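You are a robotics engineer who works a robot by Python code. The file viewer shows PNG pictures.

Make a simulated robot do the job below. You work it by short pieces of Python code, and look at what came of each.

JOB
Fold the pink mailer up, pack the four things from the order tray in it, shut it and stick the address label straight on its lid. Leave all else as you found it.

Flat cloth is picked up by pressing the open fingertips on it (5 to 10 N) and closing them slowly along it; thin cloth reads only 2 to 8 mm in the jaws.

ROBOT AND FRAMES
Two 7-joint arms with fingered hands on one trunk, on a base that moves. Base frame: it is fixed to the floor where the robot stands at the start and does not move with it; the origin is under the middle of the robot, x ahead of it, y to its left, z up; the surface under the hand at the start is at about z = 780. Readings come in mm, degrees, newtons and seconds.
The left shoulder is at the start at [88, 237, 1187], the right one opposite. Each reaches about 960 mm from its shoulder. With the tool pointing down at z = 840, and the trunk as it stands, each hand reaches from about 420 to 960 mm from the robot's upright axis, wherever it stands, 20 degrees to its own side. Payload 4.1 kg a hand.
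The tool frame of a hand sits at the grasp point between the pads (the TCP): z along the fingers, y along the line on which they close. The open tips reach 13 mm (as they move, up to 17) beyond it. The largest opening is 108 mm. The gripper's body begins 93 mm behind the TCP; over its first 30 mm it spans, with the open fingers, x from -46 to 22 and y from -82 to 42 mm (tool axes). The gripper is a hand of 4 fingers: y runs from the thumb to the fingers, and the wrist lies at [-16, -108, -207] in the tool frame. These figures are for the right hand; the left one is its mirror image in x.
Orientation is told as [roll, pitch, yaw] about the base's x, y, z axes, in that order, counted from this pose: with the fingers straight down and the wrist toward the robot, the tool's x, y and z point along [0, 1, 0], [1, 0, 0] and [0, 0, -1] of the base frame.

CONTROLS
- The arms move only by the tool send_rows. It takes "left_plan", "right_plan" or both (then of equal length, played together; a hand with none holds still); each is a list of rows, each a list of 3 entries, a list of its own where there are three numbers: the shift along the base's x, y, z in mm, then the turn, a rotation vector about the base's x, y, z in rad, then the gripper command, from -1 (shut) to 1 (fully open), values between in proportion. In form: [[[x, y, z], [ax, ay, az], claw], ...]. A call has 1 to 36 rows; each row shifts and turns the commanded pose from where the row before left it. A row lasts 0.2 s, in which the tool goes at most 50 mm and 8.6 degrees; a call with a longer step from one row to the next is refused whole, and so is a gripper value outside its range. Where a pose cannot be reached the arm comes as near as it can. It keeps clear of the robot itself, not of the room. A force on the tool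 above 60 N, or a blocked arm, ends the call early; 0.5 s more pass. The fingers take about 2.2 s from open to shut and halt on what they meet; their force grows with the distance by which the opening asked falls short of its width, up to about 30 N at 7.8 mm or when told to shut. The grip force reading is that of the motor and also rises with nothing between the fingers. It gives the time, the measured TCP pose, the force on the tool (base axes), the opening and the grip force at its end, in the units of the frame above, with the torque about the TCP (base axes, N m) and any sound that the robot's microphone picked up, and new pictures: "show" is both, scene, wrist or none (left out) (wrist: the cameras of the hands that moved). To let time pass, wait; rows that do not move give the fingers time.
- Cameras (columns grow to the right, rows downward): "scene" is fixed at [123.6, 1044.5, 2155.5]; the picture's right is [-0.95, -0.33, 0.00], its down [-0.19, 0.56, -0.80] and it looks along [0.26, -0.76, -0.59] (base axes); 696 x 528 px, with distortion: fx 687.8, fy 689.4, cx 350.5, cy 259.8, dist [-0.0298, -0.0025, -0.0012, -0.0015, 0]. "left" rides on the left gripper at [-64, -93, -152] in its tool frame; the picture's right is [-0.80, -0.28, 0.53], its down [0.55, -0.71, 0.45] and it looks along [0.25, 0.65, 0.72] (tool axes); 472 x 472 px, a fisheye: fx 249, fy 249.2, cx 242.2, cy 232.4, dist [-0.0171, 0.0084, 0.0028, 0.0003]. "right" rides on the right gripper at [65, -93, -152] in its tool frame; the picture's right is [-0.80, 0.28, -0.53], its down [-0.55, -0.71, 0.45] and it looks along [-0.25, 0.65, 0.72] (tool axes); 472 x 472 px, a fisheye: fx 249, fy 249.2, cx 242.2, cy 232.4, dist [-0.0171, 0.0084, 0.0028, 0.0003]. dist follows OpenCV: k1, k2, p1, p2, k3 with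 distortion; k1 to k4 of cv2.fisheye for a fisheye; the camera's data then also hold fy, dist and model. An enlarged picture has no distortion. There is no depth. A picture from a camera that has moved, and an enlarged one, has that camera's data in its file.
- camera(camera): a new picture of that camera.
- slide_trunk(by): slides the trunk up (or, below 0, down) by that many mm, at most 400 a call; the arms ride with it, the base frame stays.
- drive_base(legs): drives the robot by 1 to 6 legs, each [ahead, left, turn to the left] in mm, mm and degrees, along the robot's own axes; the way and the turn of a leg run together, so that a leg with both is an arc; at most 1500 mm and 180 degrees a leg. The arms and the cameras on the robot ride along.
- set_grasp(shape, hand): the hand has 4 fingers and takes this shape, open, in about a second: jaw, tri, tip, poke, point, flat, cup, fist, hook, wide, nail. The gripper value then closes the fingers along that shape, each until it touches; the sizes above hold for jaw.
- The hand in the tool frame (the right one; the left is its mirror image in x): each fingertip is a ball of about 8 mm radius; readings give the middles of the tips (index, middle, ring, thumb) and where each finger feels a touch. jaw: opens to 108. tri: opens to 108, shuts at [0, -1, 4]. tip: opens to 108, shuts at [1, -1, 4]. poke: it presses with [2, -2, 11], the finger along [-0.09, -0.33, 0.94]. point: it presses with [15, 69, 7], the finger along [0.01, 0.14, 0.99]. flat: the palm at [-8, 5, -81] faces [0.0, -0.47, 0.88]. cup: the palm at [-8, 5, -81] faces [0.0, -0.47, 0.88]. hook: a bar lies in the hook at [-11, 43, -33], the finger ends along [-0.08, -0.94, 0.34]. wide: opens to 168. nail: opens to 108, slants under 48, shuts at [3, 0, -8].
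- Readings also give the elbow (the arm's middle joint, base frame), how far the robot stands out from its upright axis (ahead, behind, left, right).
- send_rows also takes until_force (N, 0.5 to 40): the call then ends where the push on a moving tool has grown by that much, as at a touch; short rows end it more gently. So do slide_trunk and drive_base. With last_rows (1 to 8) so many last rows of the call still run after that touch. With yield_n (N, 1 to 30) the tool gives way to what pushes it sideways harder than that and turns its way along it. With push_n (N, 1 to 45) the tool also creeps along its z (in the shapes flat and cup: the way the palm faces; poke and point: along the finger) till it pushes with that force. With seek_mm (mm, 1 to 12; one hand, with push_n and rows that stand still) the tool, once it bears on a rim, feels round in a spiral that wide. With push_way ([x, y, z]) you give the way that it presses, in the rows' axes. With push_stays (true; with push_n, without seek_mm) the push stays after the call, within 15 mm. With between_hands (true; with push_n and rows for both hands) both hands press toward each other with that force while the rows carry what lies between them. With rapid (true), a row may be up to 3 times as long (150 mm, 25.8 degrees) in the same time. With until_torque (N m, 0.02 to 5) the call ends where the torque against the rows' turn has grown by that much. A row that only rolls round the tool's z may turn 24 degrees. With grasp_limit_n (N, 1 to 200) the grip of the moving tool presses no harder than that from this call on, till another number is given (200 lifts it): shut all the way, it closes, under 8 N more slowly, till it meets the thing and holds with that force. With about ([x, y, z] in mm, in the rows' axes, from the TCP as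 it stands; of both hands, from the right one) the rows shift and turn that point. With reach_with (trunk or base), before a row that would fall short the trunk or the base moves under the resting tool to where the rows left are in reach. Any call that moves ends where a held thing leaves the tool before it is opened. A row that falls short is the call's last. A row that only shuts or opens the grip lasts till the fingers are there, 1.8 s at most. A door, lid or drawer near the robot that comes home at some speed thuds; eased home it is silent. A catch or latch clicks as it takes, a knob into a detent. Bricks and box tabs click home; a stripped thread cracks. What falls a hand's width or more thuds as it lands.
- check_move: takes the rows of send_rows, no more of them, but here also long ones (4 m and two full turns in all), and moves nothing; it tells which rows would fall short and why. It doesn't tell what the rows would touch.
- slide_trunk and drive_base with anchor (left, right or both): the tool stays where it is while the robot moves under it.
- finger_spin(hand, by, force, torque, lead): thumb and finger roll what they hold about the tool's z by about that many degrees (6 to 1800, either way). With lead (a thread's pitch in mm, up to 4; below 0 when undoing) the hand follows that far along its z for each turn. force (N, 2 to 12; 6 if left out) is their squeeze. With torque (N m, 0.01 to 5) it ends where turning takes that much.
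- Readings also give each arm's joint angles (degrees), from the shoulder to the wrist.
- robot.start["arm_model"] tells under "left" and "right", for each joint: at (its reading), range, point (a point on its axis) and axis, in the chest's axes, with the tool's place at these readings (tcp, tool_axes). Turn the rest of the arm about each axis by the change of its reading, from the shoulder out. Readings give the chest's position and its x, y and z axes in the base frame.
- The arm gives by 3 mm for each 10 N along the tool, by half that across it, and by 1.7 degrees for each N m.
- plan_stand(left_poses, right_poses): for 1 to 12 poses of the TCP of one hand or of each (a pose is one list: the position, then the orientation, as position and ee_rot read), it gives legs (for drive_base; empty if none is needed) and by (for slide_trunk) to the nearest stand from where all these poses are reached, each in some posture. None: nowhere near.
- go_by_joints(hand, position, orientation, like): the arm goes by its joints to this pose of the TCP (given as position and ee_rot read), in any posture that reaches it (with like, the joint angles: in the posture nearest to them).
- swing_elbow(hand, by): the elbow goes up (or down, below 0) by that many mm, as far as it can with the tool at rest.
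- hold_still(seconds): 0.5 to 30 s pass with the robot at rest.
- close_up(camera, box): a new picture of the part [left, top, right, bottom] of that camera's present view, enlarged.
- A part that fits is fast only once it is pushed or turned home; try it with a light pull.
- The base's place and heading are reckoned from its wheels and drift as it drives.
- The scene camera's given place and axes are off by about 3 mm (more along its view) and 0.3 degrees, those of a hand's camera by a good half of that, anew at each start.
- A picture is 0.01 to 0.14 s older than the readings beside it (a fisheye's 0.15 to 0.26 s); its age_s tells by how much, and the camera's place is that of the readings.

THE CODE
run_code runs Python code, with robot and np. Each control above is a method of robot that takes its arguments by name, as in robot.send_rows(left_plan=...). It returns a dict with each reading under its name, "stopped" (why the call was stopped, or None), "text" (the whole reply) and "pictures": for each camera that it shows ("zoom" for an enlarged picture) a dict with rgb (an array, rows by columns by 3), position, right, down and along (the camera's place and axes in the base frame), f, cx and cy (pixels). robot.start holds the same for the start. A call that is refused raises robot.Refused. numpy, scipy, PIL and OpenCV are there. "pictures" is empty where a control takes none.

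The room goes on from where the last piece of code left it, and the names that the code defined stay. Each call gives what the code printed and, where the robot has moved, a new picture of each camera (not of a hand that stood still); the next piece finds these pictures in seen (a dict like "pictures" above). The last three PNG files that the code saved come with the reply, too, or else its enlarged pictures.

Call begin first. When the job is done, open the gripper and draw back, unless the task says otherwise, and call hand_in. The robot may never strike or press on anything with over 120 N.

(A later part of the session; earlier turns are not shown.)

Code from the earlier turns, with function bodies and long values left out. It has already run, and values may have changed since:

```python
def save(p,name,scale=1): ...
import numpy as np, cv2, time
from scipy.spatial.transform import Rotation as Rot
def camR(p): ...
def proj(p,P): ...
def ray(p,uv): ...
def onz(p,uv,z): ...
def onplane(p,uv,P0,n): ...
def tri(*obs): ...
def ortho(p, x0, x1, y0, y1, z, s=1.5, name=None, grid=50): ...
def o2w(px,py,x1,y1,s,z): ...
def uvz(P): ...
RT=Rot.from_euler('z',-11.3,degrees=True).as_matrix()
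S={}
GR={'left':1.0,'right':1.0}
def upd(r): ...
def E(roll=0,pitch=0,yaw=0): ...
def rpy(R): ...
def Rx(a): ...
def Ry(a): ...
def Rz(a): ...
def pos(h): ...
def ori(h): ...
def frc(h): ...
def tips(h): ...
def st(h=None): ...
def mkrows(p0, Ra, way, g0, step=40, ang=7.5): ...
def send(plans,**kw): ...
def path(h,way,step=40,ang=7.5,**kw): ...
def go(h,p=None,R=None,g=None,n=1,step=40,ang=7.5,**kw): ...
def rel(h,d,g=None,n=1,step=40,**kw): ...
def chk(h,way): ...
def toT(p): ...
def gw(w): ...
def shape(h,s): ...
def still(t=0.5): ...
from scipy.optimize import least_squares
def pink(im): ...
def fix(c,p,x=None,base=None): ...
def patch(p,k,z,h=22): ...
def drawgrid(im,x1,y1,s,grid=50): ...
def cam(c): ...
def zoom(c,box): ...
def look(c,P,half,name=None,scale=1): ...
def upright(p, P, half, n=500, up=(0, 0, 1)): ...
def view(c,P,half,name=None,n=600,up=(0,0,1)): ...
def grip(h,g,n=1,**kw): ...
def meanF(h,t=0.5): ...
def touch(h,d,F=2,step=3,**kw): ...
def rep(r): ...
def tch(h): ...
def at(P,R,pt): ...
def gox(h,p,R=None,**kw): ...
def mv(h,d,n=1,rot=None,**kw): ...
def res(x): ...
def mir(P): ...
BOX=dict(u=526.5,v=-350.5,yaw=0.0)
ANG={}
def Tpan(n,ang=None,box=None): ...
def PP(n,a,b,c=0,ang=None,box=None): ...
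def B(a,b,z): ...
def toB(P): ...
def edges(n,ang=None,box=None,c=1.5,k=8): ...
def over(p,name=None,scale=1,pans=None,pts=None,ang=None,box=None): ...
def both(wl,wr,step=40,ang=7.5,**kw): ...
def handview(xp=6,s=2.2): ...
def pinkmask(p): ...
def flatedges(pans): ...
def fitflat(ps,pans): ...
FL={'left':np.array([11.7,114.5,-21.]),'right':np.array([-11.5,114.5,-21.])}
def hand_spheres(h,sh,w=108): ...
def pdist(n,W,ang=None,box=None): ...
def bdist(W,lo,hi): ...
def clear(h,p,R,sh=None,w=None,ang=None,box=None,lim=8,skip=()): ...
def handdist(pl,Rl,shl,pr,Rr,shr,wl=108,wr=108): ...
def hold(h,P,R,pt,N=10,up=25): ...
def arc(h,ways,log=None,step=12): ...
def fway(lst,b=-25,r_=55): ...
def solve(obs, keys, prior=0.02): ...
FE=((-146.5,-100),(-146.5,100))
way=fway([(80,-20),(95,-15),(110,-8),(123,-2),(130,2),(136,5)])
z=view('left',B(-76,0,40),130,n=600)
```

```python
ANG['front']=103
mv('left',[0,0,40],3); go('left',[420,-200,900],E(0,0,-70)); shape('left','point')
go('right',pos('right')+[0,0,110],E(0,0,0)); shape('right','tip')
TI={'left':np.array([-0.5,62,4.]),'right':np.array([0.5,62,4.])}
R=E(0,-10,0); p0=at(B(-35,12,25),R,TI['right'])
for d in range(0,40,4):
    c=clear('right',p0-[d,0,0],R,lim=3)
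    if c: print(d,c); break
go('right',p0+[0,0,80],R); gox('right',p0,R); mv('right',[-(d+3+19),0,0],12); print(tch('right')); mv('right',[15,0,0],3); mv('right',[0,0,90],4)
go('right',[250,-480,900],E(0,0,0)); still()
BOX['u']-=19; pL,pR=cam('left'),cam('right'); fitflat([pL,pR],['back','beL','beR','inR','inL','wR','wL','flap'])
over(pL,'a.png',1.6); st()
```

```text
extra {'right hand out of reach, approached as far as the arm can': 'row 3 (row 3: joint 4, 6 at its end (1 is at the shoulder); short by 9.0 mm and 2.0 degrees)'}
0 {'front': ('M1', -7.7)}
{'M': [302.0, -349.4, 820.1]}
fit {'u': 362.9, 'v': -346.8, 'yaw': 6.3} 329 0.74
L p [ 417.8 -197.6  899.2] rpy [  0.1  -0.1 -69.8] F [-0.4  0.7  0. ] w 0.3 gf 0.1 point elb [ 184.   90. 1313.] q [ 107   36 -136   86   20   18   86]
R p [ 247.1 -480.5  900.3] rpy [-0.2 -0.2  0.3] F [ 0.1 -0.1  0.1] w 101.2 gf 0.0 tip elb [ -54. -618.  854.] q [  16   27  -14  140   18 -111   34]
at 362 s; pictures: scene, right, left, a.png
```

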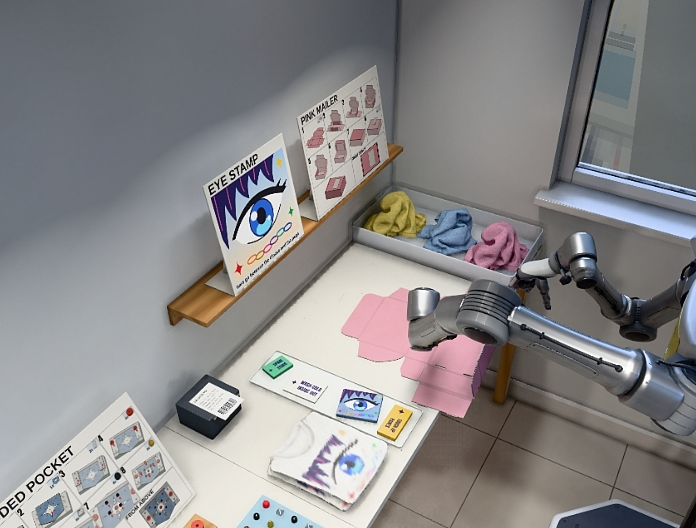

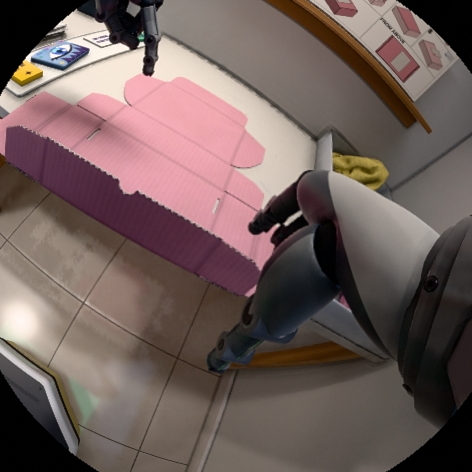

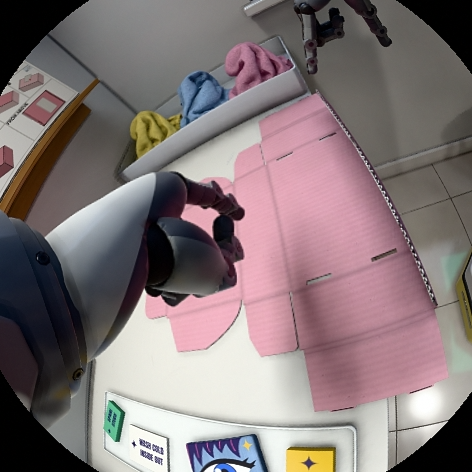

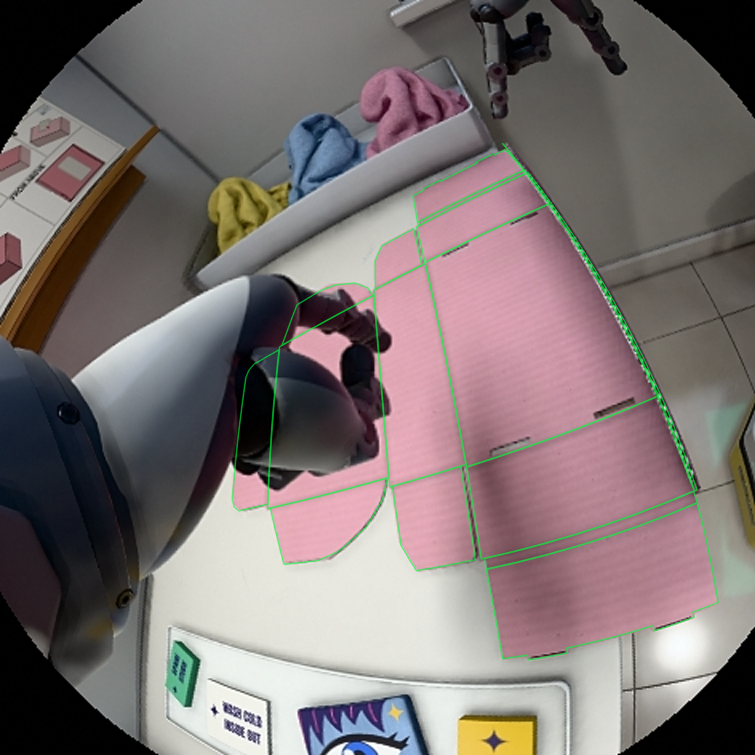

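```python
PT={'left':np.array([-15.3,67,0.]),'right':np.array([15.3,67,0.])}
def EB(r,p,y): return Rz(BOX['yaw'])@E(r,p,y)
def tilted(th):
    f=PP('base',76.5,0); bx=dict(BOX,pitch=th); c=f-Rz(BOX['yaw'])@Ry(th)@[76.5,0,0]; bx.update(u=c[0],v=c[1],z=c[2]); return bx,dict(ANG,back=th)
RL=Rz(BOX['yaw'])@Ry(12)@E(0,-8,-88); Ph=B(100,85,3); pl_=at(Ph+[0,0,7],RL,PT['left'])
print(chk('left',[(pl_+[0,0,30],RL),(pl_,RL)]))
way=[]
for th,pi in [(-6,-48),(0,-48),(10,-46),(20,-44),(30,-42),(40,-40),(50,-37),(58,-34),(65,-30),(72,-27)]:
    bx,an=tilted(th); R=EB(0,pi,0); p=at(PP('base',-58,60,-9,an,bx),R,FL['right']); way.append((p,R))
    if th<0: bx,an=BOX,ANG
    print(th,p.round(),clear('right',p,R,'flat',ang=an,box=bx),clear('left',pl_,RL,'point',ang=an,box=bx,lim=20,skip=['back','table']),handdist(pl_,RL,'point',p,R,'flat'))
print(chk('right',[([170,-420,860],EB(0,-30,0)),(way[0][0]+[-60,0,70],way[0][1]),(way[0][0]+[-60,0,0],way[0][1])]+way))
```

```text
every row is in reach
left fingertips at the last pose, as now bent (base frame): [[396.0, -339.0, 791.0], [436.0, -258.0, 835.0], [453.0, -256.0, 838.0], [407.0, -302.0, 814.0]]
-6 [ 238. -289.  659.] {} {'base': ('Itip', 16.3), 'beL': ('T2', 19.4)} (147.0, 'Itip', 'Mtip')
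0 [ 237. -289.  673.] {'base': ('M3', -0.5), 'front': ('M3', -0.4)} {'base': ('Itip', 16.3), 'beL': ('T2', 19.4)} (146.5, 'Itip', 'Mtip')
10 [ 234. -289.  699.] {'base': ('Mtip', 0.3), 'front': ('M3', 2.0)} {'base': ('Itip', 16.3), 'beL': ('T2', 19.4)} (145.2, 'Itip', 'Mtip')
20 [ 235. -289.  724.] {'base': ('Mtip', 0.3), 'front': ('M3', 4.4)} {'base': ('Itip', 16.3), 'beL': ('T2', 19.4)} (143.3, 'Itip', 'Mtip')
30 [ 240. -288.  749.] {'base': ('Mtip', 0.3), 'front': ('M3', 6.4)} {'base': ('Itip', 16.3), 'beL': ('T2', 19.4)} (140.5, 'I3', 'Mtip')
40 [ 249. -287.  771.] {'base': ('Mtip', 0.3)} {'base': ('Itip', 16.3), 'beL': ('T2', 19.4)} (134.8, 'I2', 'Mtip')
50 [ 260. -286.  793.] {'base': ('Mtip', 0.3)} {'base': ('Itip', 16.3), 'beL': ('T2', 19.4)} (126.5, 'I1', 'Mtip')
58 [ 270. -285.  809.] {'base': ('Mtip', 0.3)} {'base': ('Itip', 16.3), 'beL': ('T2', 19.4)} (118.4, 'I1', 'Mtip')
65 [ 278. -284.  824.] {'base': ('Mtip', 0.3)} {'base': ('Itip', 16.3), 'beL': ('T2', 19.4)} (110.9, 'I1', 'Mtip')
72 [ 289. -283.  836.] {'base': ('Mtip', 0.3)} {'base': ('Itip', 16.3), 'beL': ('T2', 19.4), 'inL': ('cam', 17.3)} (103.0, 'I1', 'Mtip')
right hand would fall short: row 1, 2, 3, 4, 5 (row 1: the arm would meet the robot's body; short by 12.0 mm and 4.0 degrees; another posture of the arm reaches the last pose; with reach_with the robot looks for a place from which the rows are in reach)
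right fingertips at the last pose, as now bent (base frame): [[287.0, -340.0, 862.0], [203.0, -343.0, 880.0], [195.0, -359.0, 887.0], [176.0, -337.0, 807.0]]
at 364 s; pictures: scene
```

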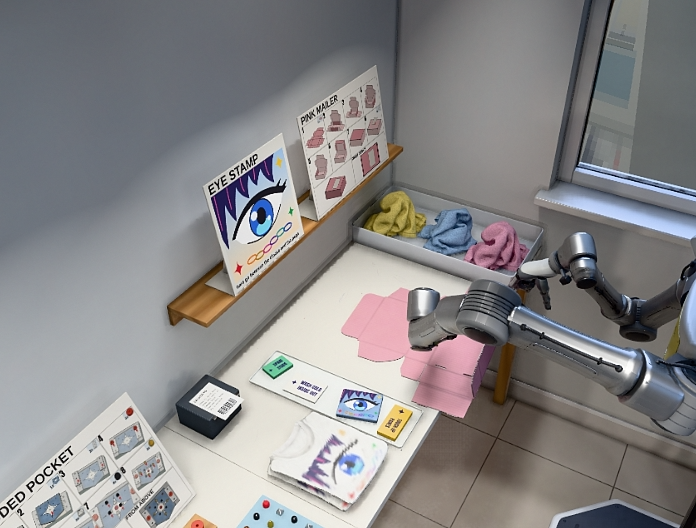

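```python
AM=robot.start['arm_model']
def chest():
    C=RT.T@np.array(S['chest axes']).T; return RT.T@np.array(S['chest position']),C
def fk(h,q):
    m=AM[h]; R=np.eye(3); t=np.zeros(3); pts=[]
    for i in range(7):
        a=np.array(m['axis'][i]);a=a/np.linalg.norm(a); p=np.array(m['point'][i]); pts.append(R@p+t)
        Ri=Rot.from_rotvec(a*np.radians(q[i]-m['at'][i])).as_matrix(); t=t+R@(p-Ri@p); R=R@Ri
    c,C=chest(); pts.append(R@np.array(m['tcp'])+t)
    return np.array(pts)@C.T+c, C@R@np.array(m['tool_axes']).T
def ik(h,p,R,q0=None,elb=None,wq=0.03):
    q0=np.array(S[h+'_joint angles'] if q0 is None else q0,float); rg=np.array(AM[h]['range'])
    def res(q):
        P,Rq=fk(h,q); o=[P[-1]-p,200*Rot.from_matrix(Rq@R.T).as_rotvec(),wq*(q-q0)]
        if elb is not None: o.append([0.05*(P[3][2]-elb)])
        return np.concatenate(o)
    s=least_squares(res,np.clip(q0,rg[:,0]+3.1,rg[:,1]-3.1),bounds=(rg[:,0]+3,rg[:,1]-3),xtol=1e-4,ftol=1e-5); P,_=fk(h,s.x)
    return s.x,np.linalg.norm(s.fun[:6]),P
for h in ['left','right']:
    P,R=fk(h,S[h+'_joint angles']); print(P[-1]-pos(h),P[3],rpy(R)-rpy(ori(h)))
def swing(h,by): return rep(robot.swing_elbow(hand=h,by=by))
shape('right','flat') if not clear('right',pos('right'),ori('right'),'flat') else print('no')
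swing('right',200); st('right')
W=[([150,-420,850],EB(0,-30,0)),(way[0][0]+[-75,0,70],way[0][1]),(way[0][0]+[-75,0,0],way[0][1])]
print(chk('right',W+way))
def sweep(h,ways,sh=None,w=None,lim=3,start=None,**kw):
    p,R=(pos(h),ori(h)) if start is None else start; worst={}
    for k,wy in enumerate(ways):
        p1=p if wy[0] is None else np.array(wy[0],float); R1=R if wy[1] is None else wy[1]; rv=Rot.from_matrix(R1@R.T).as_rotvec()
        n=max(2,int(np.linalg.norm(p1-p)/6+np.degrees(np.linalg.norm(rv))/3))
        for t in np.linspace(0,1,n+1)[1:]:
            for a,b in clear(h,p+(p1-p)*t,Rot.from_rotvec(rv*t).as_matrix()@R,sh,w,lim=lim,**kw).items():
                if a not in worst or b[1]<worst[a][1]: worst[a]=b+(k,)
        p,R=p1,R1
    return worst
print(sweep('right',W+way[:1],lim=10))
```

```text
[-2.1   0.58  2.31] [ 185.09   89.06 1310.23] [ 0.13 -0.08  0.02]
[-2.37  1.52  2.24] [ -51.8  -616.27  852.43] [-0.03 -0.15  0.04]
R p [ 249.  -478.7  900.5] rpy [-0.2  0.1  0.2] F [-0.1 -0.3  0.6] w 0.3 gf 0.0 flat elb [ -32. -787. 1052.] q [ 29  67 -44 143  32 -86  73]
right hand would fall short: row 1, 2, 3, 4, 5, 6 (row 1: joint 4 at its end (1 is at the shoulder); short by 20.0 mm and 5.0 degrees; another posture of the arm reaches the last pose; with reach_with the robot looks for a place from which the rows are in reach)
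right fingertips at the last pose, as now bent (base frame): [[309.0, -332.0, 902.0], [320.0, -356.0, 907.0], [306.0, -379.0, 907.0], [264.0, -326.0, 888.0]]
{}
at 369 s; pictures: scene, right
```

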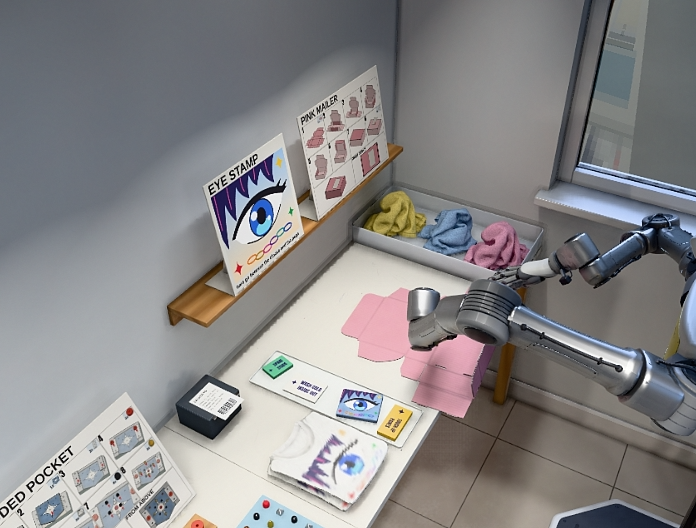

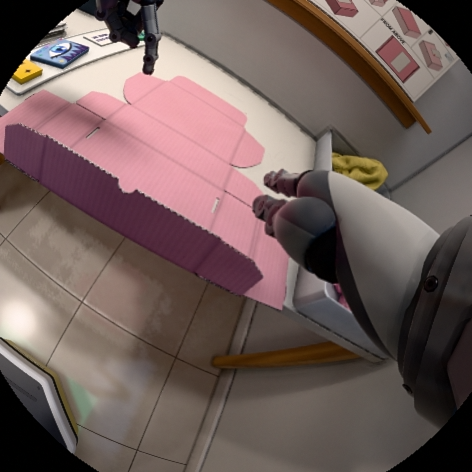

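```python
def okmove(h,W):
    t=chk(h,W); return t.startswith('every row'),t.split('\n')[0][:260]
for W in ([([205,-370,850],EB(0,-25,10)),([185,-320,770],EB(0,-42,5)),(way[0][0]+[-55,0,0],way[0][1])],
          [([215,-350,860],EB(0,-20,25)),([185,-300,780],EB(0,-35,20)),(way[0][0]+[-55,0,0],way[0][1])]):
    o=okmove('right',W+way); sw=sweep('right',W+way[:1],lim=10); print(o,sw)
    if o[0] and not sw: break
assert o[0] and not sw
hold('left',Ph,RL,PT['left'],16)
path('right',W); gox('right',*way[0]); st()
arc('right',way[1:6],log=lambda:RT.T@S['left_mean force'],step=10)
```

```text
(True, 'every row is in reach') {}
hold left 13.5 [99.1  85.23  7.3 ] {'I': [453.9, -255.3, 782.5]}
L p [ 456.  -185.9  773.7] rpy [-12.5  -9.3 -80. ] F [-0.1 -1.1 16. ] w 103.8 gf 0.0 point elb [ 190.   53. 1089.] q [  76   21 -126   32   13   59   83]
R p [ 238.5 -287.3  658.8] rpy [  0.  -47.9   6.1] F [-1.3 -0.3 -0.5] w 0.3 gf 0.0 flat elb [-242. -525.  802.] q [ -11   13  -35   86 -112  -29  122]
[-0.17  0.01 -0.2 ] None [-1.   -0.69 16.46]
[ 0.43  0.03 -1.91] {'M': [302.2, -291.7, 803.0]} [-1.35 -1.31 16.7 ]
[-0.44  0.71 -2.81] {'M': [306.6, -291.8, 828.3]} [-0.5  -1.08 16.38]
[-1.03 -0.33 -2.82] {'M': [321.0, -290.3, 842.7]} [-0.33 -0.76 16.64]
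[-1.48 -0.24 -0.9 ] {'M': [330.9, -289.0, 868.3]} [-0.05 -1.47 16.51]
at 391 s; pictures: scene, right, left
```

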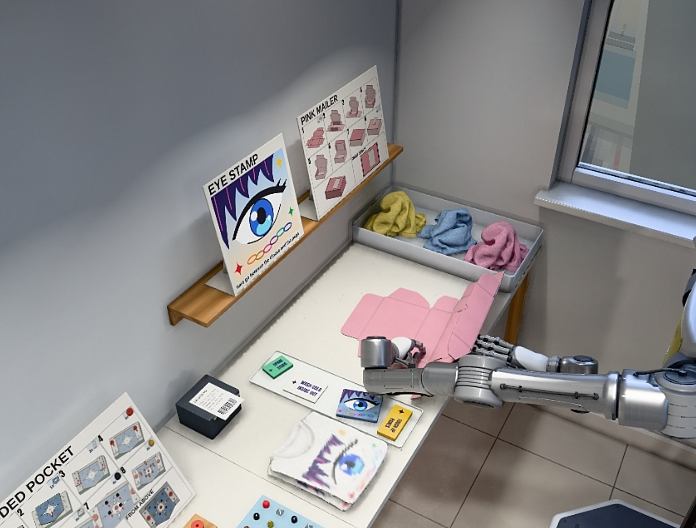

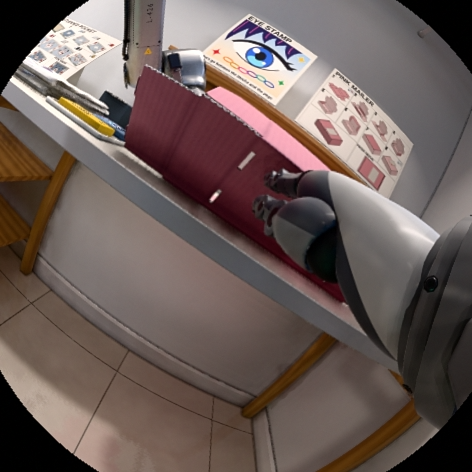

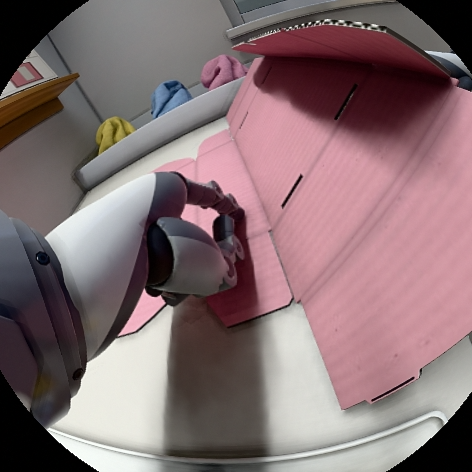

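```python
arc('right',way[6:],log=lambda:RT.T@S['left_mean force'],step=8); still(2)
bx,an=tilted(72); over(cam('left'),'a.png',1.5,ang=an,box=bx)
path('right',[way[8],way[7],way[6],way[5],way[4]],step=10); still(); print(tch('right'))
go('right',pos('right')+[-40,0,-10]); still()
bx,an=tilted(38); over(cam('left'),'b.png',1.5,ang=an,box=bx)
```

```text
[-1.85  0.26 -0.79] {'M': [348.3, -287.9, 887.3]} [-0.5  -1.36 16.07]
[-0.77 -0.16 -2.  ] {'M': [359.1, -285.1, 891.2]} [-0.14 -1.75 16.77]
[-1.68 -0.31 -0.4 ] {'M': [376.6, -281.8, 909.8]} [ 0.62 -1.23 15.96]
[-1.08 -0.68 -0.58] {'M': [390.5, -281.2, 908.3]} [ 0.18 -1.09 15.95]
None
at 404 s; pictures: scene, right, a.png, b.png
```

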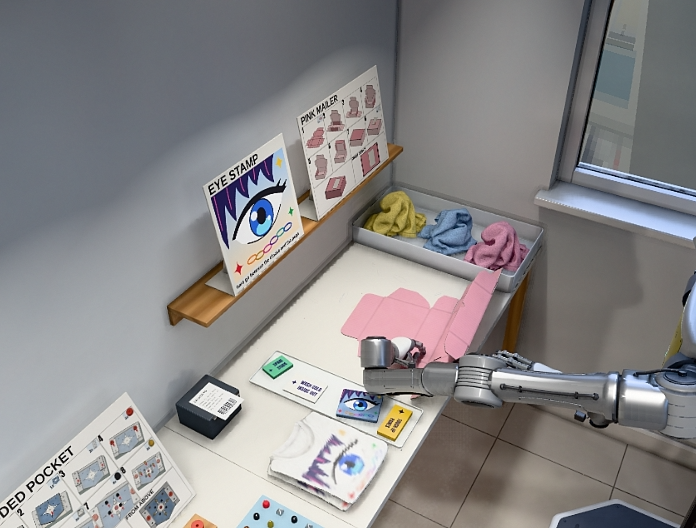

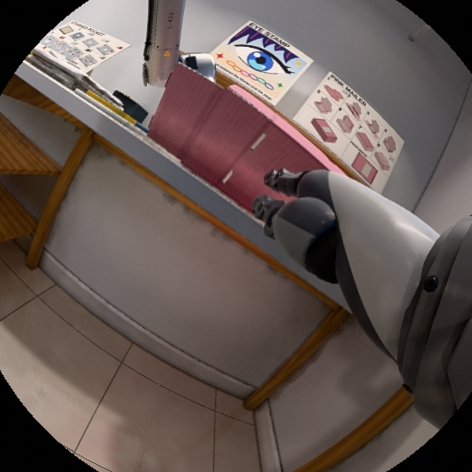

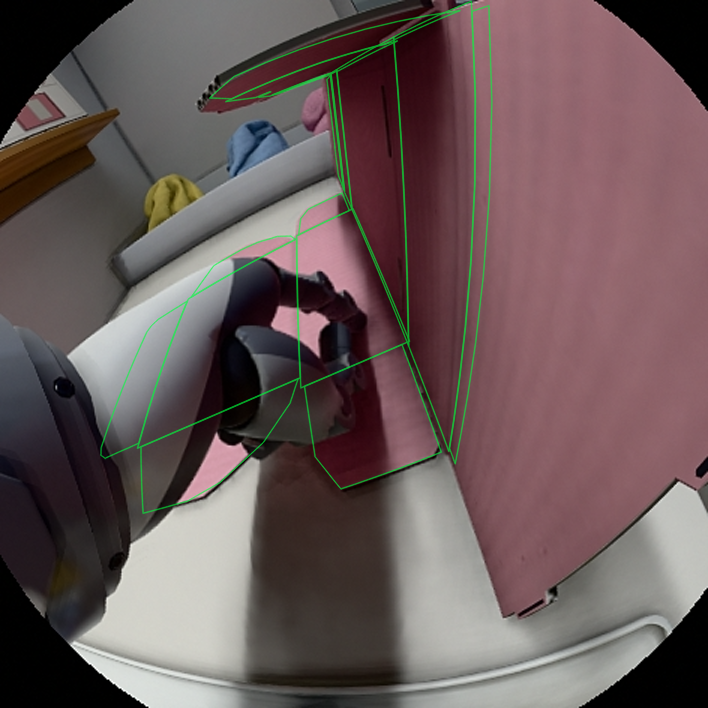

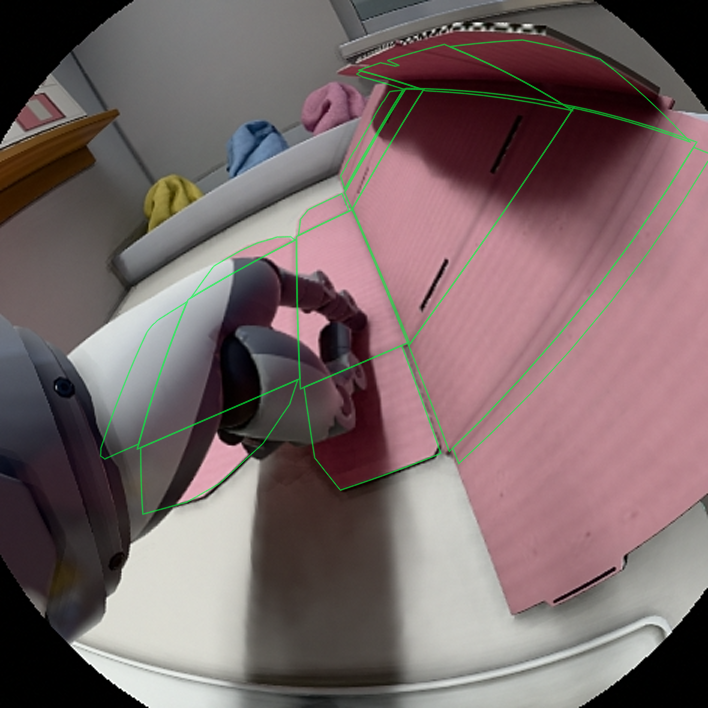

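```python
def onbox(bx,a,b,c,Rrel,pt):
    T=Tpan('base',box=bx); R=T[:3,:3]@Rrel; return at((T@[a,b,c,1])[:3],R,pt),R
for lean in (0,-10,-20):
  for a,b in ((0,85),(-15,95),(10,100)):
    Rrel=Ry(lean)@E(0,-8,-88); p,R=onbox(BOX,a,b,8,Rrel,PT['left'])
    print(lean,a,b,clear('left',p,R,ang=dict(ANG,back=128,lid=12,flap=3),lim=20,skip=['base','table']))
```

```text
0 0 85 {'back': ('M1', 4.8), 'lid': ('I1', -1.3), 'beL': ('R1', -8.6), 'sideL': ('T2', 19.7), 'wL': ('I1', -9.2)}
0 -15 95 {'back': ('R1', 16.6), 'lid': ('I1', 12.6), 'beL': ('R1', -3.1), 'sideL': ('Itip', 15.2), 'wL': ('palm', -12.0)}
0 10 100 {'back': ('I1', 11.7), 'lid': ('I1', 5.2), 'beL': ('M1', -7.0), 'sideL': ('Itip', 10.5), 'wL': ('I1', -10.4)}
-10 0 85 {'back': ('R1', 6.4), 'lid': ('I1', 4.1), 'beL': ('R1', -9.5), 'sideL': ('T2', 19.6), 'wL': ('palm', -11.8)}
-10 -15 95 {'back': ('R1', 19.1), 'lid': ('palm', 17.6), 'beL': ('R1', 4.2), 'sideL': ('Itip', 15.2), 'wL': ('M1', -10.9)}
-10 10 100 {'back': ('M1', 17.7), 'lid': ('I1', 9.6), 'beL': ('R1', -1.6), 'sideL': ('Itip', 10.5), 'wL': ('I1', -10.1)}
-20 0 85 {'back': ('R1', 7.2), 'lid': ('palm', 7.9), 'beL': ('R1', -1.4), 'sideL': ('T2', 18.8), 'wL': ('M1', -9.8)}
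-20 -15 95 {'front': ('I1', 18.9), 'lid': ('palm', 17.4), 'feL': ('I1', 18.0), 'beL': ('R1', 12.9), 'sideL': ('Itip', 15.2), 'wL': ('palm', -13.0)}
-20 10 100 {'lid': ('I1', 15.0), 'beL': ('R1', -3.4), 'sideL': ('Itip', 10.5), 'wL': ('palm', -11.7)}
at 404 s; pictures: none, as the robot has not moved
```

```python
for pi in (0,-8,-14):
  for a,b in ((-15,105),(-22,110),(-22,125)):
    Rrel=E(0,pi,-88); p,R=onbox(BOX,a,b,8,Rrel,FL['left'])
    print(pi,a,b,clear('left',p,R,'flat',ang=dict(ANG,back=128,lid=12,flap=3),lim=18,skip=['base','table']))
```

```text
0 -15 105 {'feL': ('T2', 11.4), 'sideL': ('Itip', 4.6), 'wL': ('R1', 12.7)}
0 -22 110 {'front': ('Itip', 17.2), 'feL': ('T2', 6.5), 'sideL': ('Mtip', 2.3), 'brL': ('Ttip', 16.0), 'wL': ('R1', 16.9)}
0 -22 125 {'feL': ('I1', 7.9), 'sideL': ('Mtip', -0.7), 'brL': ('Ttip', 8.2), 'inL': ('Ttip', 11.6)}
-8 -15 105 {'feL': ('I1', 14.5), 'sideL': ('Ttip', -0.7), 'brL': ('T3', 10.3), 'inL': ('T2', 14.5)}
-8 -22 110 {'front': ('Itip', 17.8), 'feL': ('I1', 7.9), 'sideL': ('Ttip', -0.7), 'brL': ('T3', 7.6), 'inL': ('T3', 11.9)}
-8 -22 125 {'feL': ('I1', 8.9), 'sideL': ('Ttip', -0.7), 'brL': ('Ttip', -0.1), 'inL': ('Ttip', 4.0)}
-14 -15 105 {'feL': ('I1', 15.4), 'sideL': ('Ttip', -7.1), 'brL': ('T2', 3.0), 'inL': ('T2', 5.9)}
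-14 -22 110 {'feL': ('I1', 9.1), 'sideL': ('Ttip', -7.1), 'brL': ('T3', 0.8), 'inL': ('T2', 4.3)}
-14 -22 125 {'feL': ('I1', 10.7), 'sideL': ('Ttip', -7.1), 'brL': ('Ttip', -5.5), 'inL': ('T3', -2.2)}
at 404 s; pictures: none, as the robot has not moved
```

```python
bx,an=tilted(42)
W=[(pos('left')+[0,0,6],None),(pos('left')+[20,20,50],None),(pos('left')+[30,120,110],None)]
print(sweep('left',W,lim=8,ang=an,box=bx),okmove('left',W))
mv('left',[0,0,6],4); path('left',W[1:],step=20); still(1); st()
over(cam('left'),'a.png',1.5,ang=an,box=bx)
```

```text
{'back': ('Itip', 2.0, 0), 'table': ('Itip', 5.0, 0)} (True, 'every row is in reach')
L p [487.1 -65.4 881.8] rpy [-12.1  -7.4 -80. ] F [0.2 0.  0.7] w 103.4 gf 0.0 point elb [ 193.  115. 1152.] q [  82   33 -123   32    5   72   87]
R p [ 196.9 -288.8  738.2] rpy [ -0.1 -41.7   6.3] F [ 0.6  0.6 -0.3] w 0.3 gf 0.1 flat elb [-289. -526.  811.] q [-17  14 -42 108 -75 -34  79]
at 410 s; pictures: scene, left, a.png
```

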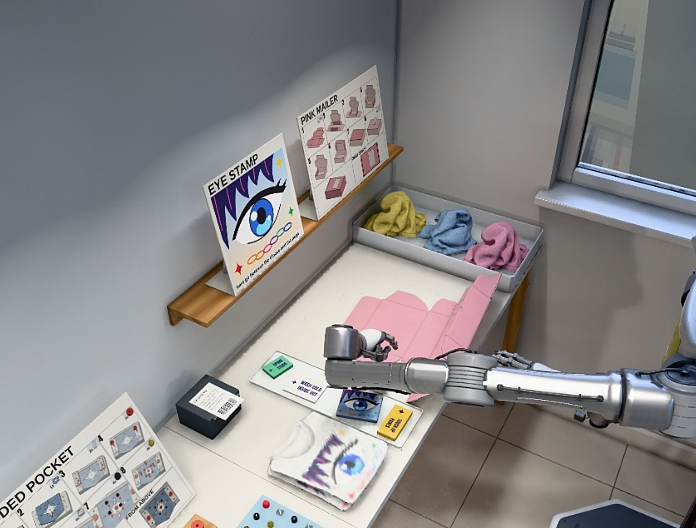

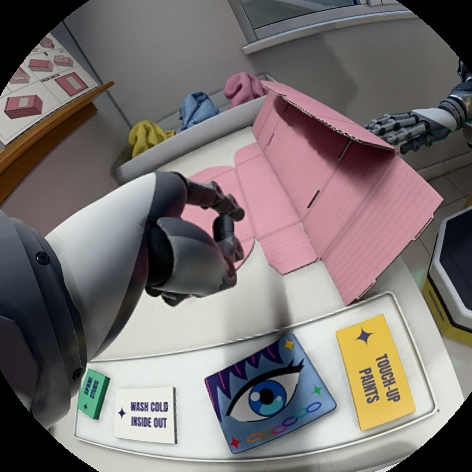

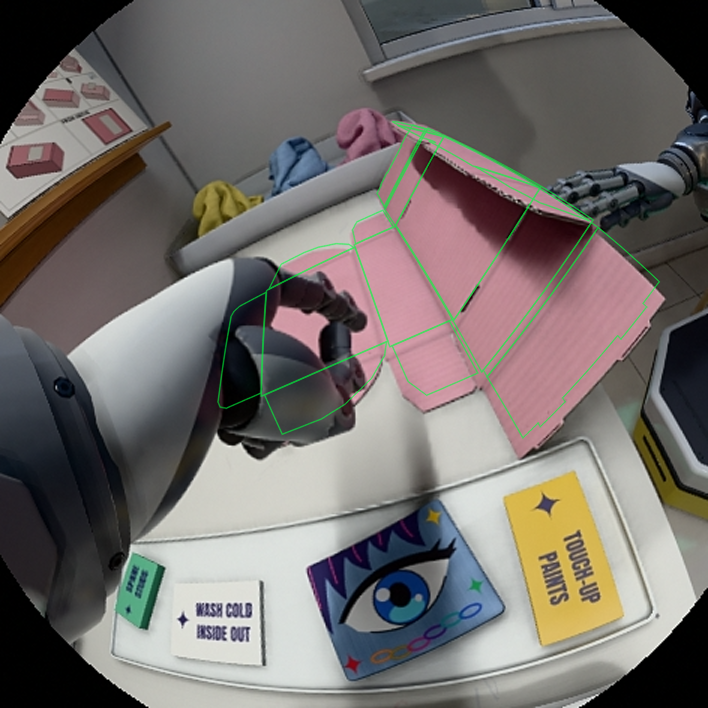

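```python
pL=cam('left')
for g,px in [((81,188),(478,393)),((128,188),(425,411)),((71,262),(520,457))]: print(g,onz(pL,np.array(px)/1.5,783),PP('base',*g))
path('right',[([195,-330,800],EB(0,-35,5)),([215,-420,900],EB(0,-20,10)),([290,-560,960],E(0,0,10))]); still(); st('right')
pR=cam('right'); BOX['v']+=12; fitflat([pL,pR],['beL','beR','wL','wR','flap'])
bx,an=tilted(42); over(pR,'a.png',1.5,ang=an,box=bx); over(pL,'b.png',1.5,ang=an,box=bx)
```

```text
(81, 188) [ 427.85 -130.67  783.  ] [ 422.96 -151.11  781.5 ]
(128, 188) [ 473.44 -130.03  783.  ] [ 469.68 -146.    781.5 ]
(71, 262) [413.19 -65.38 783.  ] [404.96 -78.64 781.5 ]
R p [ 294.9 -561.9  960.9] rpy [0.  0.  9.7] F [0.4 0.2 0. ] w 0.3 gf 0.1 flat elb [ -49. -793. 1314.] q [ 101   93 -125  133   41  -37   77]
fit {'u': 361.1, 'v': -330.9, 'yaw': 5.9} 116 0.59
at 415 s; pictures: scene, right, a.png, b.png
```

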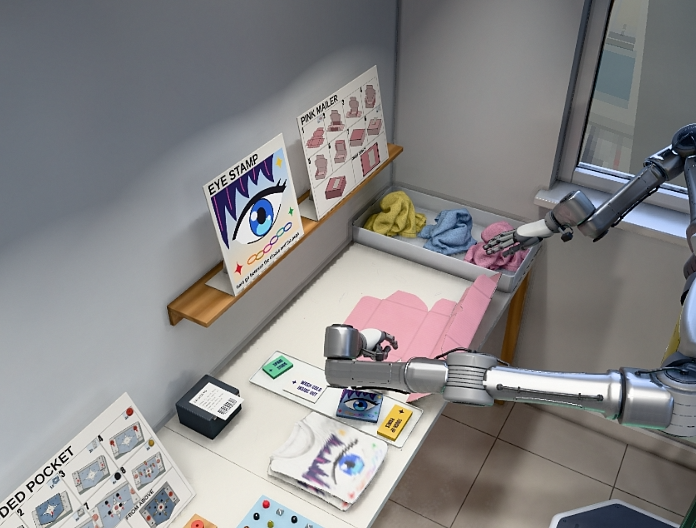

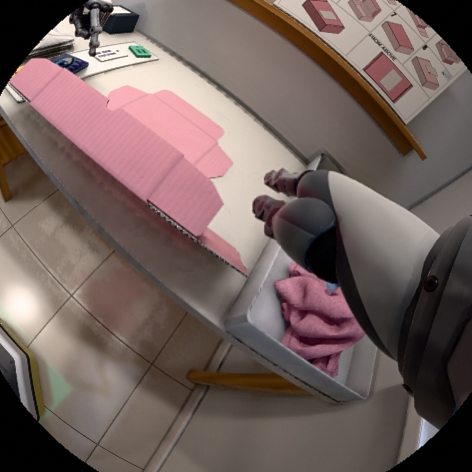

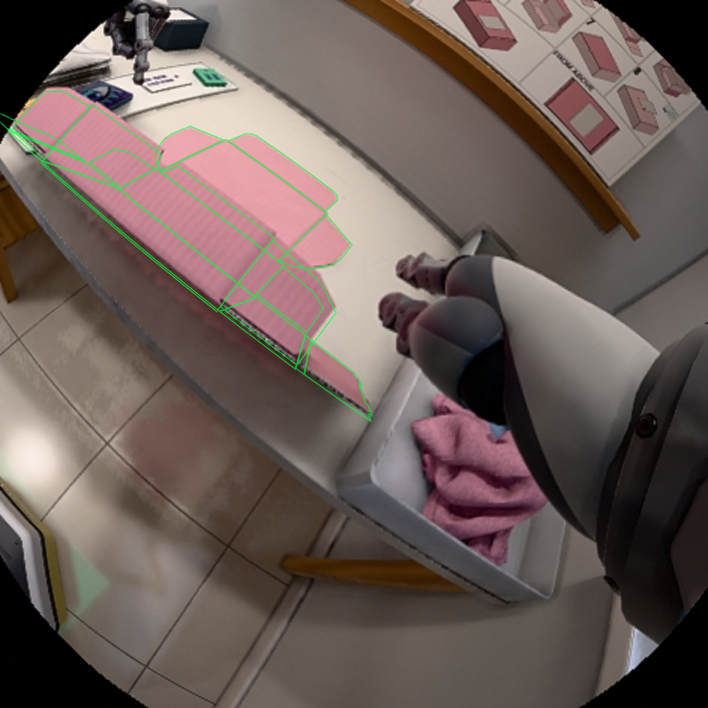

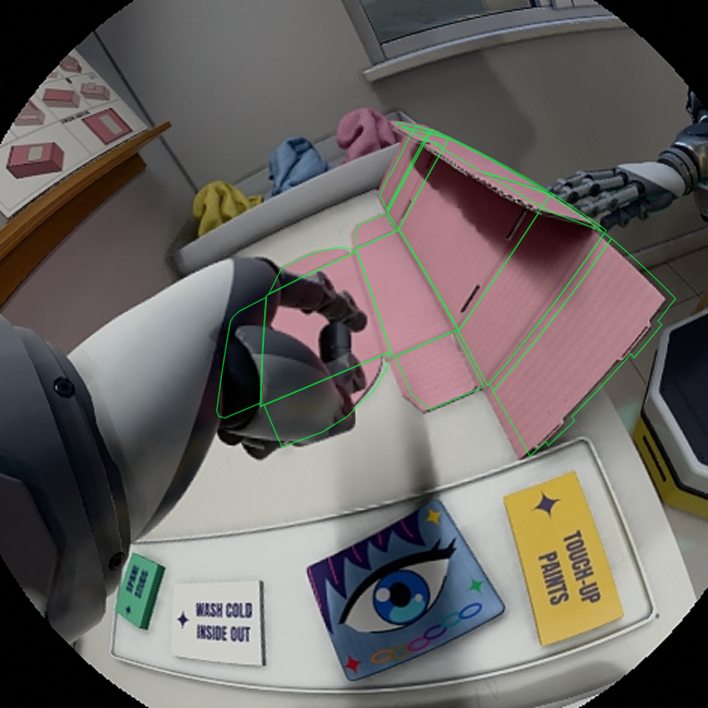

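```python
go('left',[430,-60,960],E(0,0,-45)); 
r=rep(robot.drive_base(legs=[[70,0,0]])); print(r['robot x, y, heading']); still()
pL,pR=cam('left'),cam('right'); fitflat([pL,pR],['beL','beR','wL','wR','flap']); st()
bx,an=tilted(42)
R=E(0,5,-45); p0=at(B(245,182,25),R,PT['left']); W=[(p0+[0,0,70],R),(p0,R)]
o=okmove('left',W); sw=sweep('left',W,lim=8,ang=an,box=bx); print(o,sw); assert o[0] and not sw
path('left',W); gox('left',at(B(245,180,14),R,PT['left']),R); touch('left',[0,0,-10],1.5,1.5); print(toB(tips('left')[0]))
mv('left',[2,-(7+20),0],9,push_n=1.5); mv('left',[0,6,3],2); mv('left',[0,0,70],3); still()
BOX['yaw']-=5; BOX['u']+=3; BOX['v']+=2; pL=cam('left'); fitflat([pL,cam('right')],['beL','beR','wL','wR','flap'])
bx,an=tilted(42); over(pL,'a.png',1.5,ang=an,box=bx)
```

```text
[-232.0, -175.1, -11.2]
fit {'u': 364.8, 'v': -329.1, 'yaw': 5.8} 260 0.78
L p [497.4 -60.  960. ] rpy [ -0.1   0.1 -45.3] F [ 0.1 -0.1  0.2] w 103.4 gf 0.0 point elb [ 201.  192. 1355.] q [ 110   54 -137   92  -11   13  127]
R p [ 363.2 -561.1  961.6] rpy [0.  0.  9.6] F [ 0.6 -0.2 -0.3] w 0.3 gf 0.0 flat elb [  16. -796. 1317.] q [ 102   93 -125  133   41  -37   77]
(True, 'every row is in reach') {}
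[247.55 183.29   6.55]
fit {'u': 359.2, 'v': -332.2, 'yaw': 1.7} 269 0.8
at 430 s; pictures: scene, right, left, a.png
```

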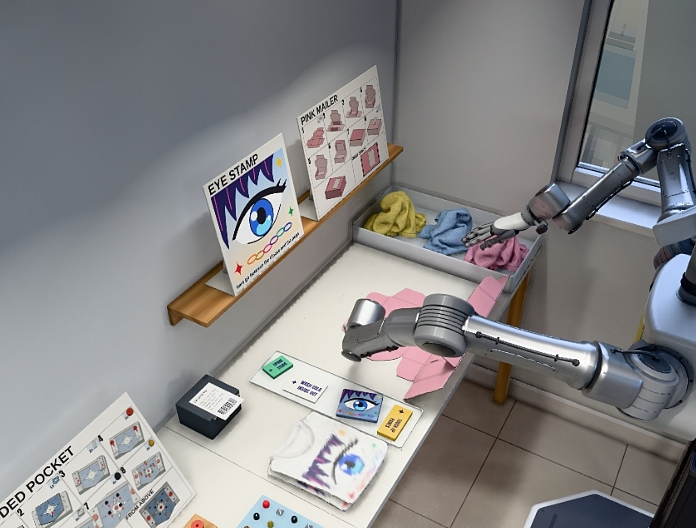

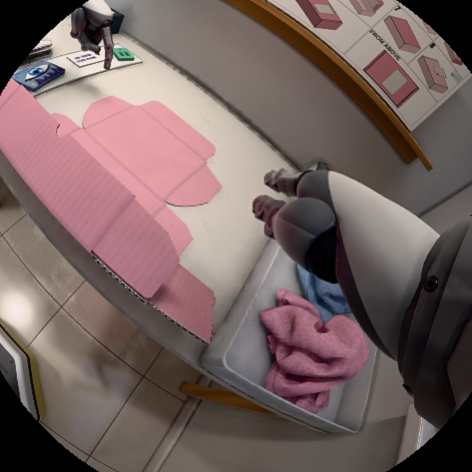

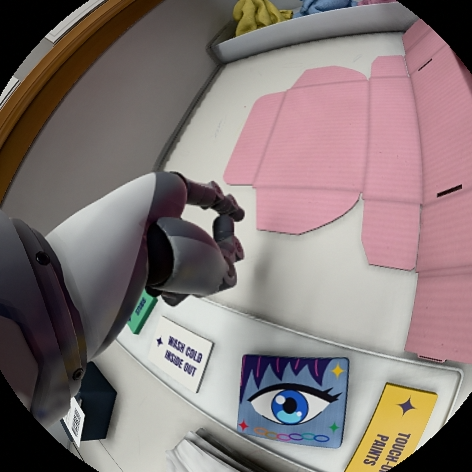

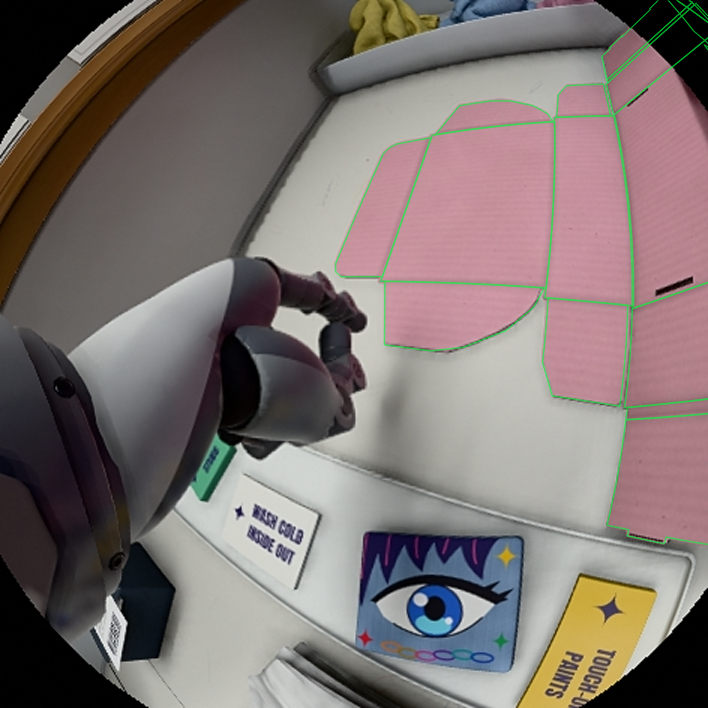

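```python
R=E(0,5,-75); p0=at(B(118,203,25),R,PT['left']); W=[(p0+[0,0,70],R),(p0,R)]
o=okmove('left',W); sw=sweep('left',W+[(p0+[0,-25,-18],R)],lim=8,ang=an,box=bx); print(o,sw); assert o[0] and set(sw)<={'table','beL'}
path('left',W); gox('left',at(B(118,201,14),R,PT['left']),R); touch('left',[0,0,-10],1.5,1.5); t=toB(tips('left')[0]); print(t)
mv('left',[0,-(t[1]-188-7+14),0],9,push_n=1.5); mv('left',[0,6,3],2); mv('left',[10,30,80],3); still()
BOX['v']-=13; pL=cam('left'); fitflat([pL,cam('right')],['beL','beR','wL','wR','flap']); bx,an=tilted(43)
R=E(0,-40,20); p1=at(PP('base',-20,0,-9,an,bx),R,FL['right']); W=[([230,-450,880],E(0,-20,20)),(p1+[-70,-15,30],E(0,-33,20)),(p1+[-45,0,0],R),(p1+[-10,0,0],R)]
o=okmove('right',W+[(p1+[22,0,0],R)]); sw=sweep('right',W,lim=6,ang=an,box=bx); print(o,sw)
```

```text
(True, 'every row is in reach') {'beL': ('Itip', -3.2, 2), 'table': ('Itip', -0.2, 2)}
[121.03 202.28   6.34]
fit {'u': 358.0, 'v': -343.3, 'yaw': 1.1} 175 0.95
(True, 'every row is in reach') {'base': ('Mtip', 6.0, 1), 'front': ('Mtip', 6.0, 1)}
at 439 s; pictures: scene, left
```

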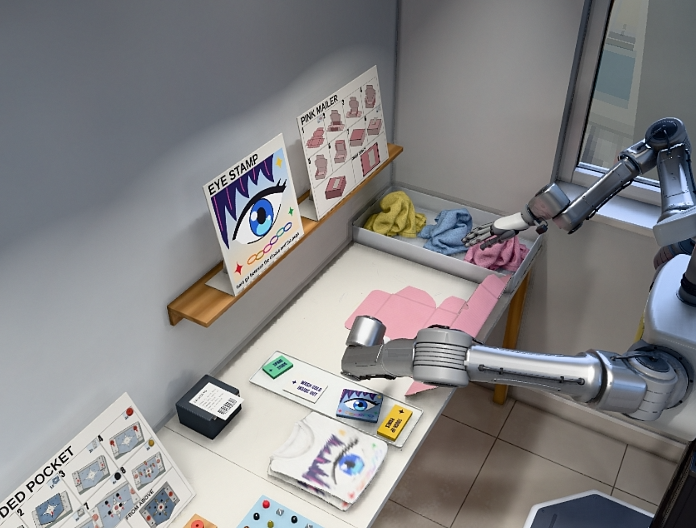

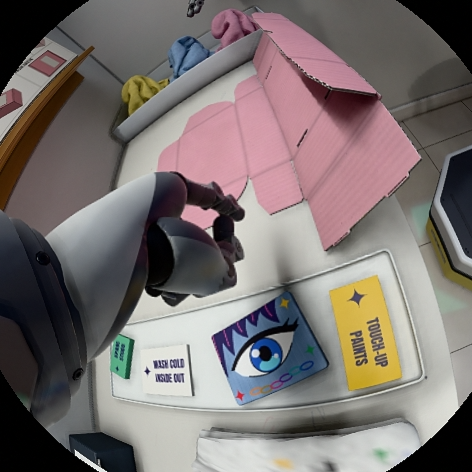

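```python
W[1]=(W[1][0]+[-10,0,-10],W[1][1]); assert okmove('right',W)[0]
path('right',W); mv('right',[33,0,0],11); mv('right',[-50,0,0],3); path('right',[W[1],W[0],([290,-560,960],E(0,0,10))]); still()
BOX['u']+=22; pL,pR=cam('left'),cam('right'); fitflat([pL,pR],['beL','beR','wL','wR','flap']); bx,an=tilted(43); over(pL,'a.png',1.5,ang=an,box=bx)
Rrel=E(0,-3,-88)
W=[(pos('left')+[0,60,40],None),onbox(bx,-10,230,60,Rrel,FL['left']),onbox(bx,-12,130,35,Rrel,FL['left']),onbox(bx,-15,100,16,Rrel,FL['left'])]
W2=[onbox(tilted(t)[0],-15,100,9,Rrel,FL['left']) for t in (43,35,27,19,11,4)]
print(okmove('left',W+W2),clear('left',*W[0],'flat',ang=an,box=bx),sweep('left',W[1:],'flat',lim=10,ang=an,box=bx,start=W[0])); st()
for w in W[1:]+W2[::2]:
    q,e,P=ik('left',*w); print(q.round(),round(e,1),P[3].round(),P[5].round())
```

```text
extra {'right hand out of reach, approached as far as the arm can': 'row 7 (row 7: joint 3, 4 at its end (1 is at the shoulder); short by 36.0 mm and 6.0 degrees)'}
fit {'u': 382.8, 'v': -348.3, 'yaw': 1.0} 74 0.44
Traceback (most recent call last):
  File "code44", line 8, in <module>
    print(okmove('left',W+W2),clear('left',*W[0],'flat',ang=an,box=bx),sweep('left',W[1:],'flat',lim=10,ang=an,box=bx,start=W[0])); st()
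                              ~~~~~^^^^^^^^^^^^^^^^^^^^^^^^^^^^^^^^^^^
  File "code24", line 41, in clear
    P,r_,nm=hand_spheres(h,sh,w); W=np.array(p)+P@R.T; out={}
                                                  ^^^
AttributeError: 'NoneType' object has no attribute 'T'
at 449 s; pictures: scene, right, a.png
```

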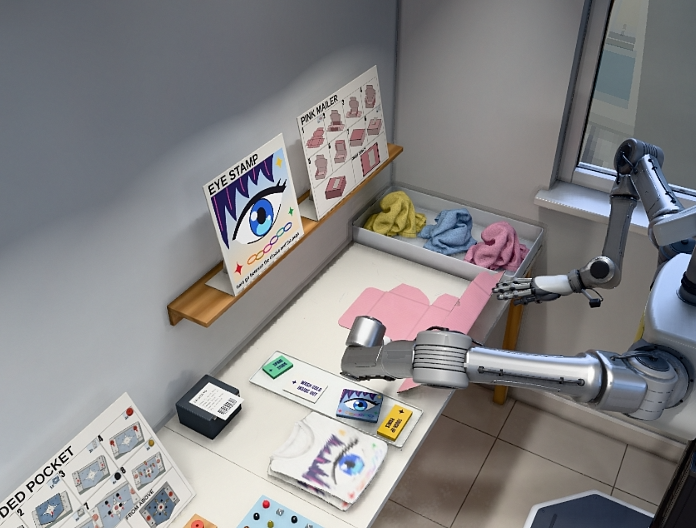

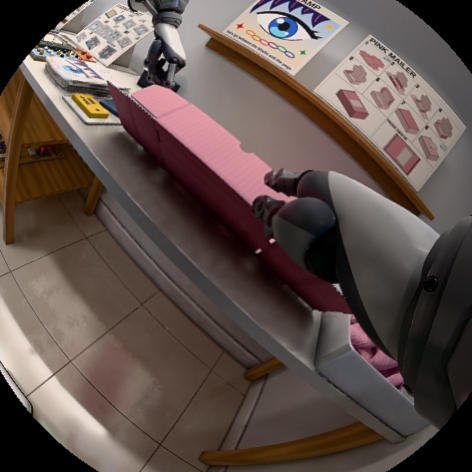

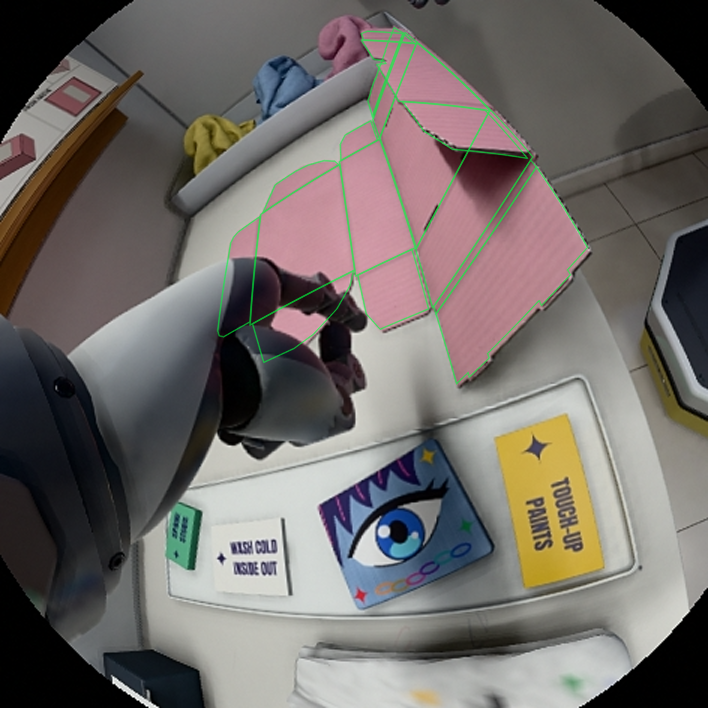

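```python
class Short(Exception): pass
def send(plans,soft=False,**kw):
    plans={h:list(v) for h,v in plans.items()}
    n=max(len(v) for v in plans.values())
    for h,v in plans.items():
        while len(v)<n: v.append([[0,0,0],[0,0,0],v[-1][2]])
    for i in range(0,n,36):
        r=rep(robot.send_rows(**{h+'_plan':v[i:i+36] for h,v in plans.items()},**kw))
        for h,v in plans.items(): GR[h]=v[min(i+35,n-1)][2]
        if any('out of reach' in k for k in r) and not soft: st(); raise Short()
        if r['stopped']:
            if 'as much as was asked' not in r['stopped'] and not soft: st(); raise Short(r['stopped'])
            break
    return r
def safe(h,W,lim=6,allow=(),run=True,step=40,ang_=7.5,sh=None,w=None,**kw):
    o=okmove(h,W); sw={k:v for k,v in sweep(h,W,sh,w,lim=lim,**kw).items() if k not in allow}
    if not o[0] or sw: raise Short(f'{o} {sw}')
    if run: return path(h,W,step,ang_)
st()
safe('right',[([260,-480,860],E(0,-22,15)),([330,-560,940],E(0,0,10))],ang=an,box=bx)
W[0]=(W[0][0],ori('left'))
print(okmove('left',W+W2),clear('left',*W[0],'flat',ang=an,box=bx),sweep('left',W[1:],'flat',lim=10,ang=an,box=bx,start=W[0])); st()
for w in W[1:]+W2[::2]:
    q,e,P=ik('left',*w); print(q.round(),round(e,1),P[3].round(),P[5].round())
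```

```text
L p [479.7 -44.6 872.8] rpy [  0.1   4.8 -74.5] F [ 0.4 -0.3 -0.4] w 0.0 gf 0.1 point elb [ 222.  205. 1268.] q [  94   52 -126   79  -16   33   98]
R p [ 228.8 -452.5  882.2] rpy [  0.2 -20.   20. ] F [-0.3  0.3  0.3] w 0.3 gf 0.0 flat elb [  80. -784. 1252.] q [  84   81 -146  144  -43  -61  128]
(True, 'every row is in reach') {} {'base': ('Mtip', 7.3, 2), 'feL': ('T2', 9.8, 2)}
L p [479.8 -44.6 872.5] rpy [ -0.    4.8 -74.6] F [-0.1 -0.6 -0.2] w 0.0 gf 0.0 point elb [ 222.  204. 1264.] q [  94   52 -126   79  -16   33   98]
R p [ 332.1 -559.1  937.2] rpy [ 0.2  0.  10.2] F [ 1.  -1.2  1. ] w 0.3 gf 0.0 flat elb [   2. -802. 1306.] q [  96   95 -126  137   31  -37   82]
[  81.   41. -128.   47.   -0.   89.   98.] 0.1 [ 247.  167. 1166.] [ 545.  117. 1014.]
[  83.   36. -125.   56.    0.   78.  103.] 0.0 [ 259.  133. 1167.] [528.  17. 997.]
[  83.   35. -125.   59.    0.   73.  104.] 0.0 [ 262.  124. 1164.] [513. -14. 985.]
[  83.   35. -124.   60.    0.   72.  104.] 0.0 [ 261.  127. 1162.] [509. -14. 980.]
[  84.   42. -122.   77.   -7.   49.   97.] 0.0 [ 248.  166. 1186.] [452. -15. 988.]
[  82.   47. -119.   89.  -15.   29.   92.] 0.0 [ 233.  198. 1183.] [395. -16. 979.]
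at 451 s; pictures: scene, right
```

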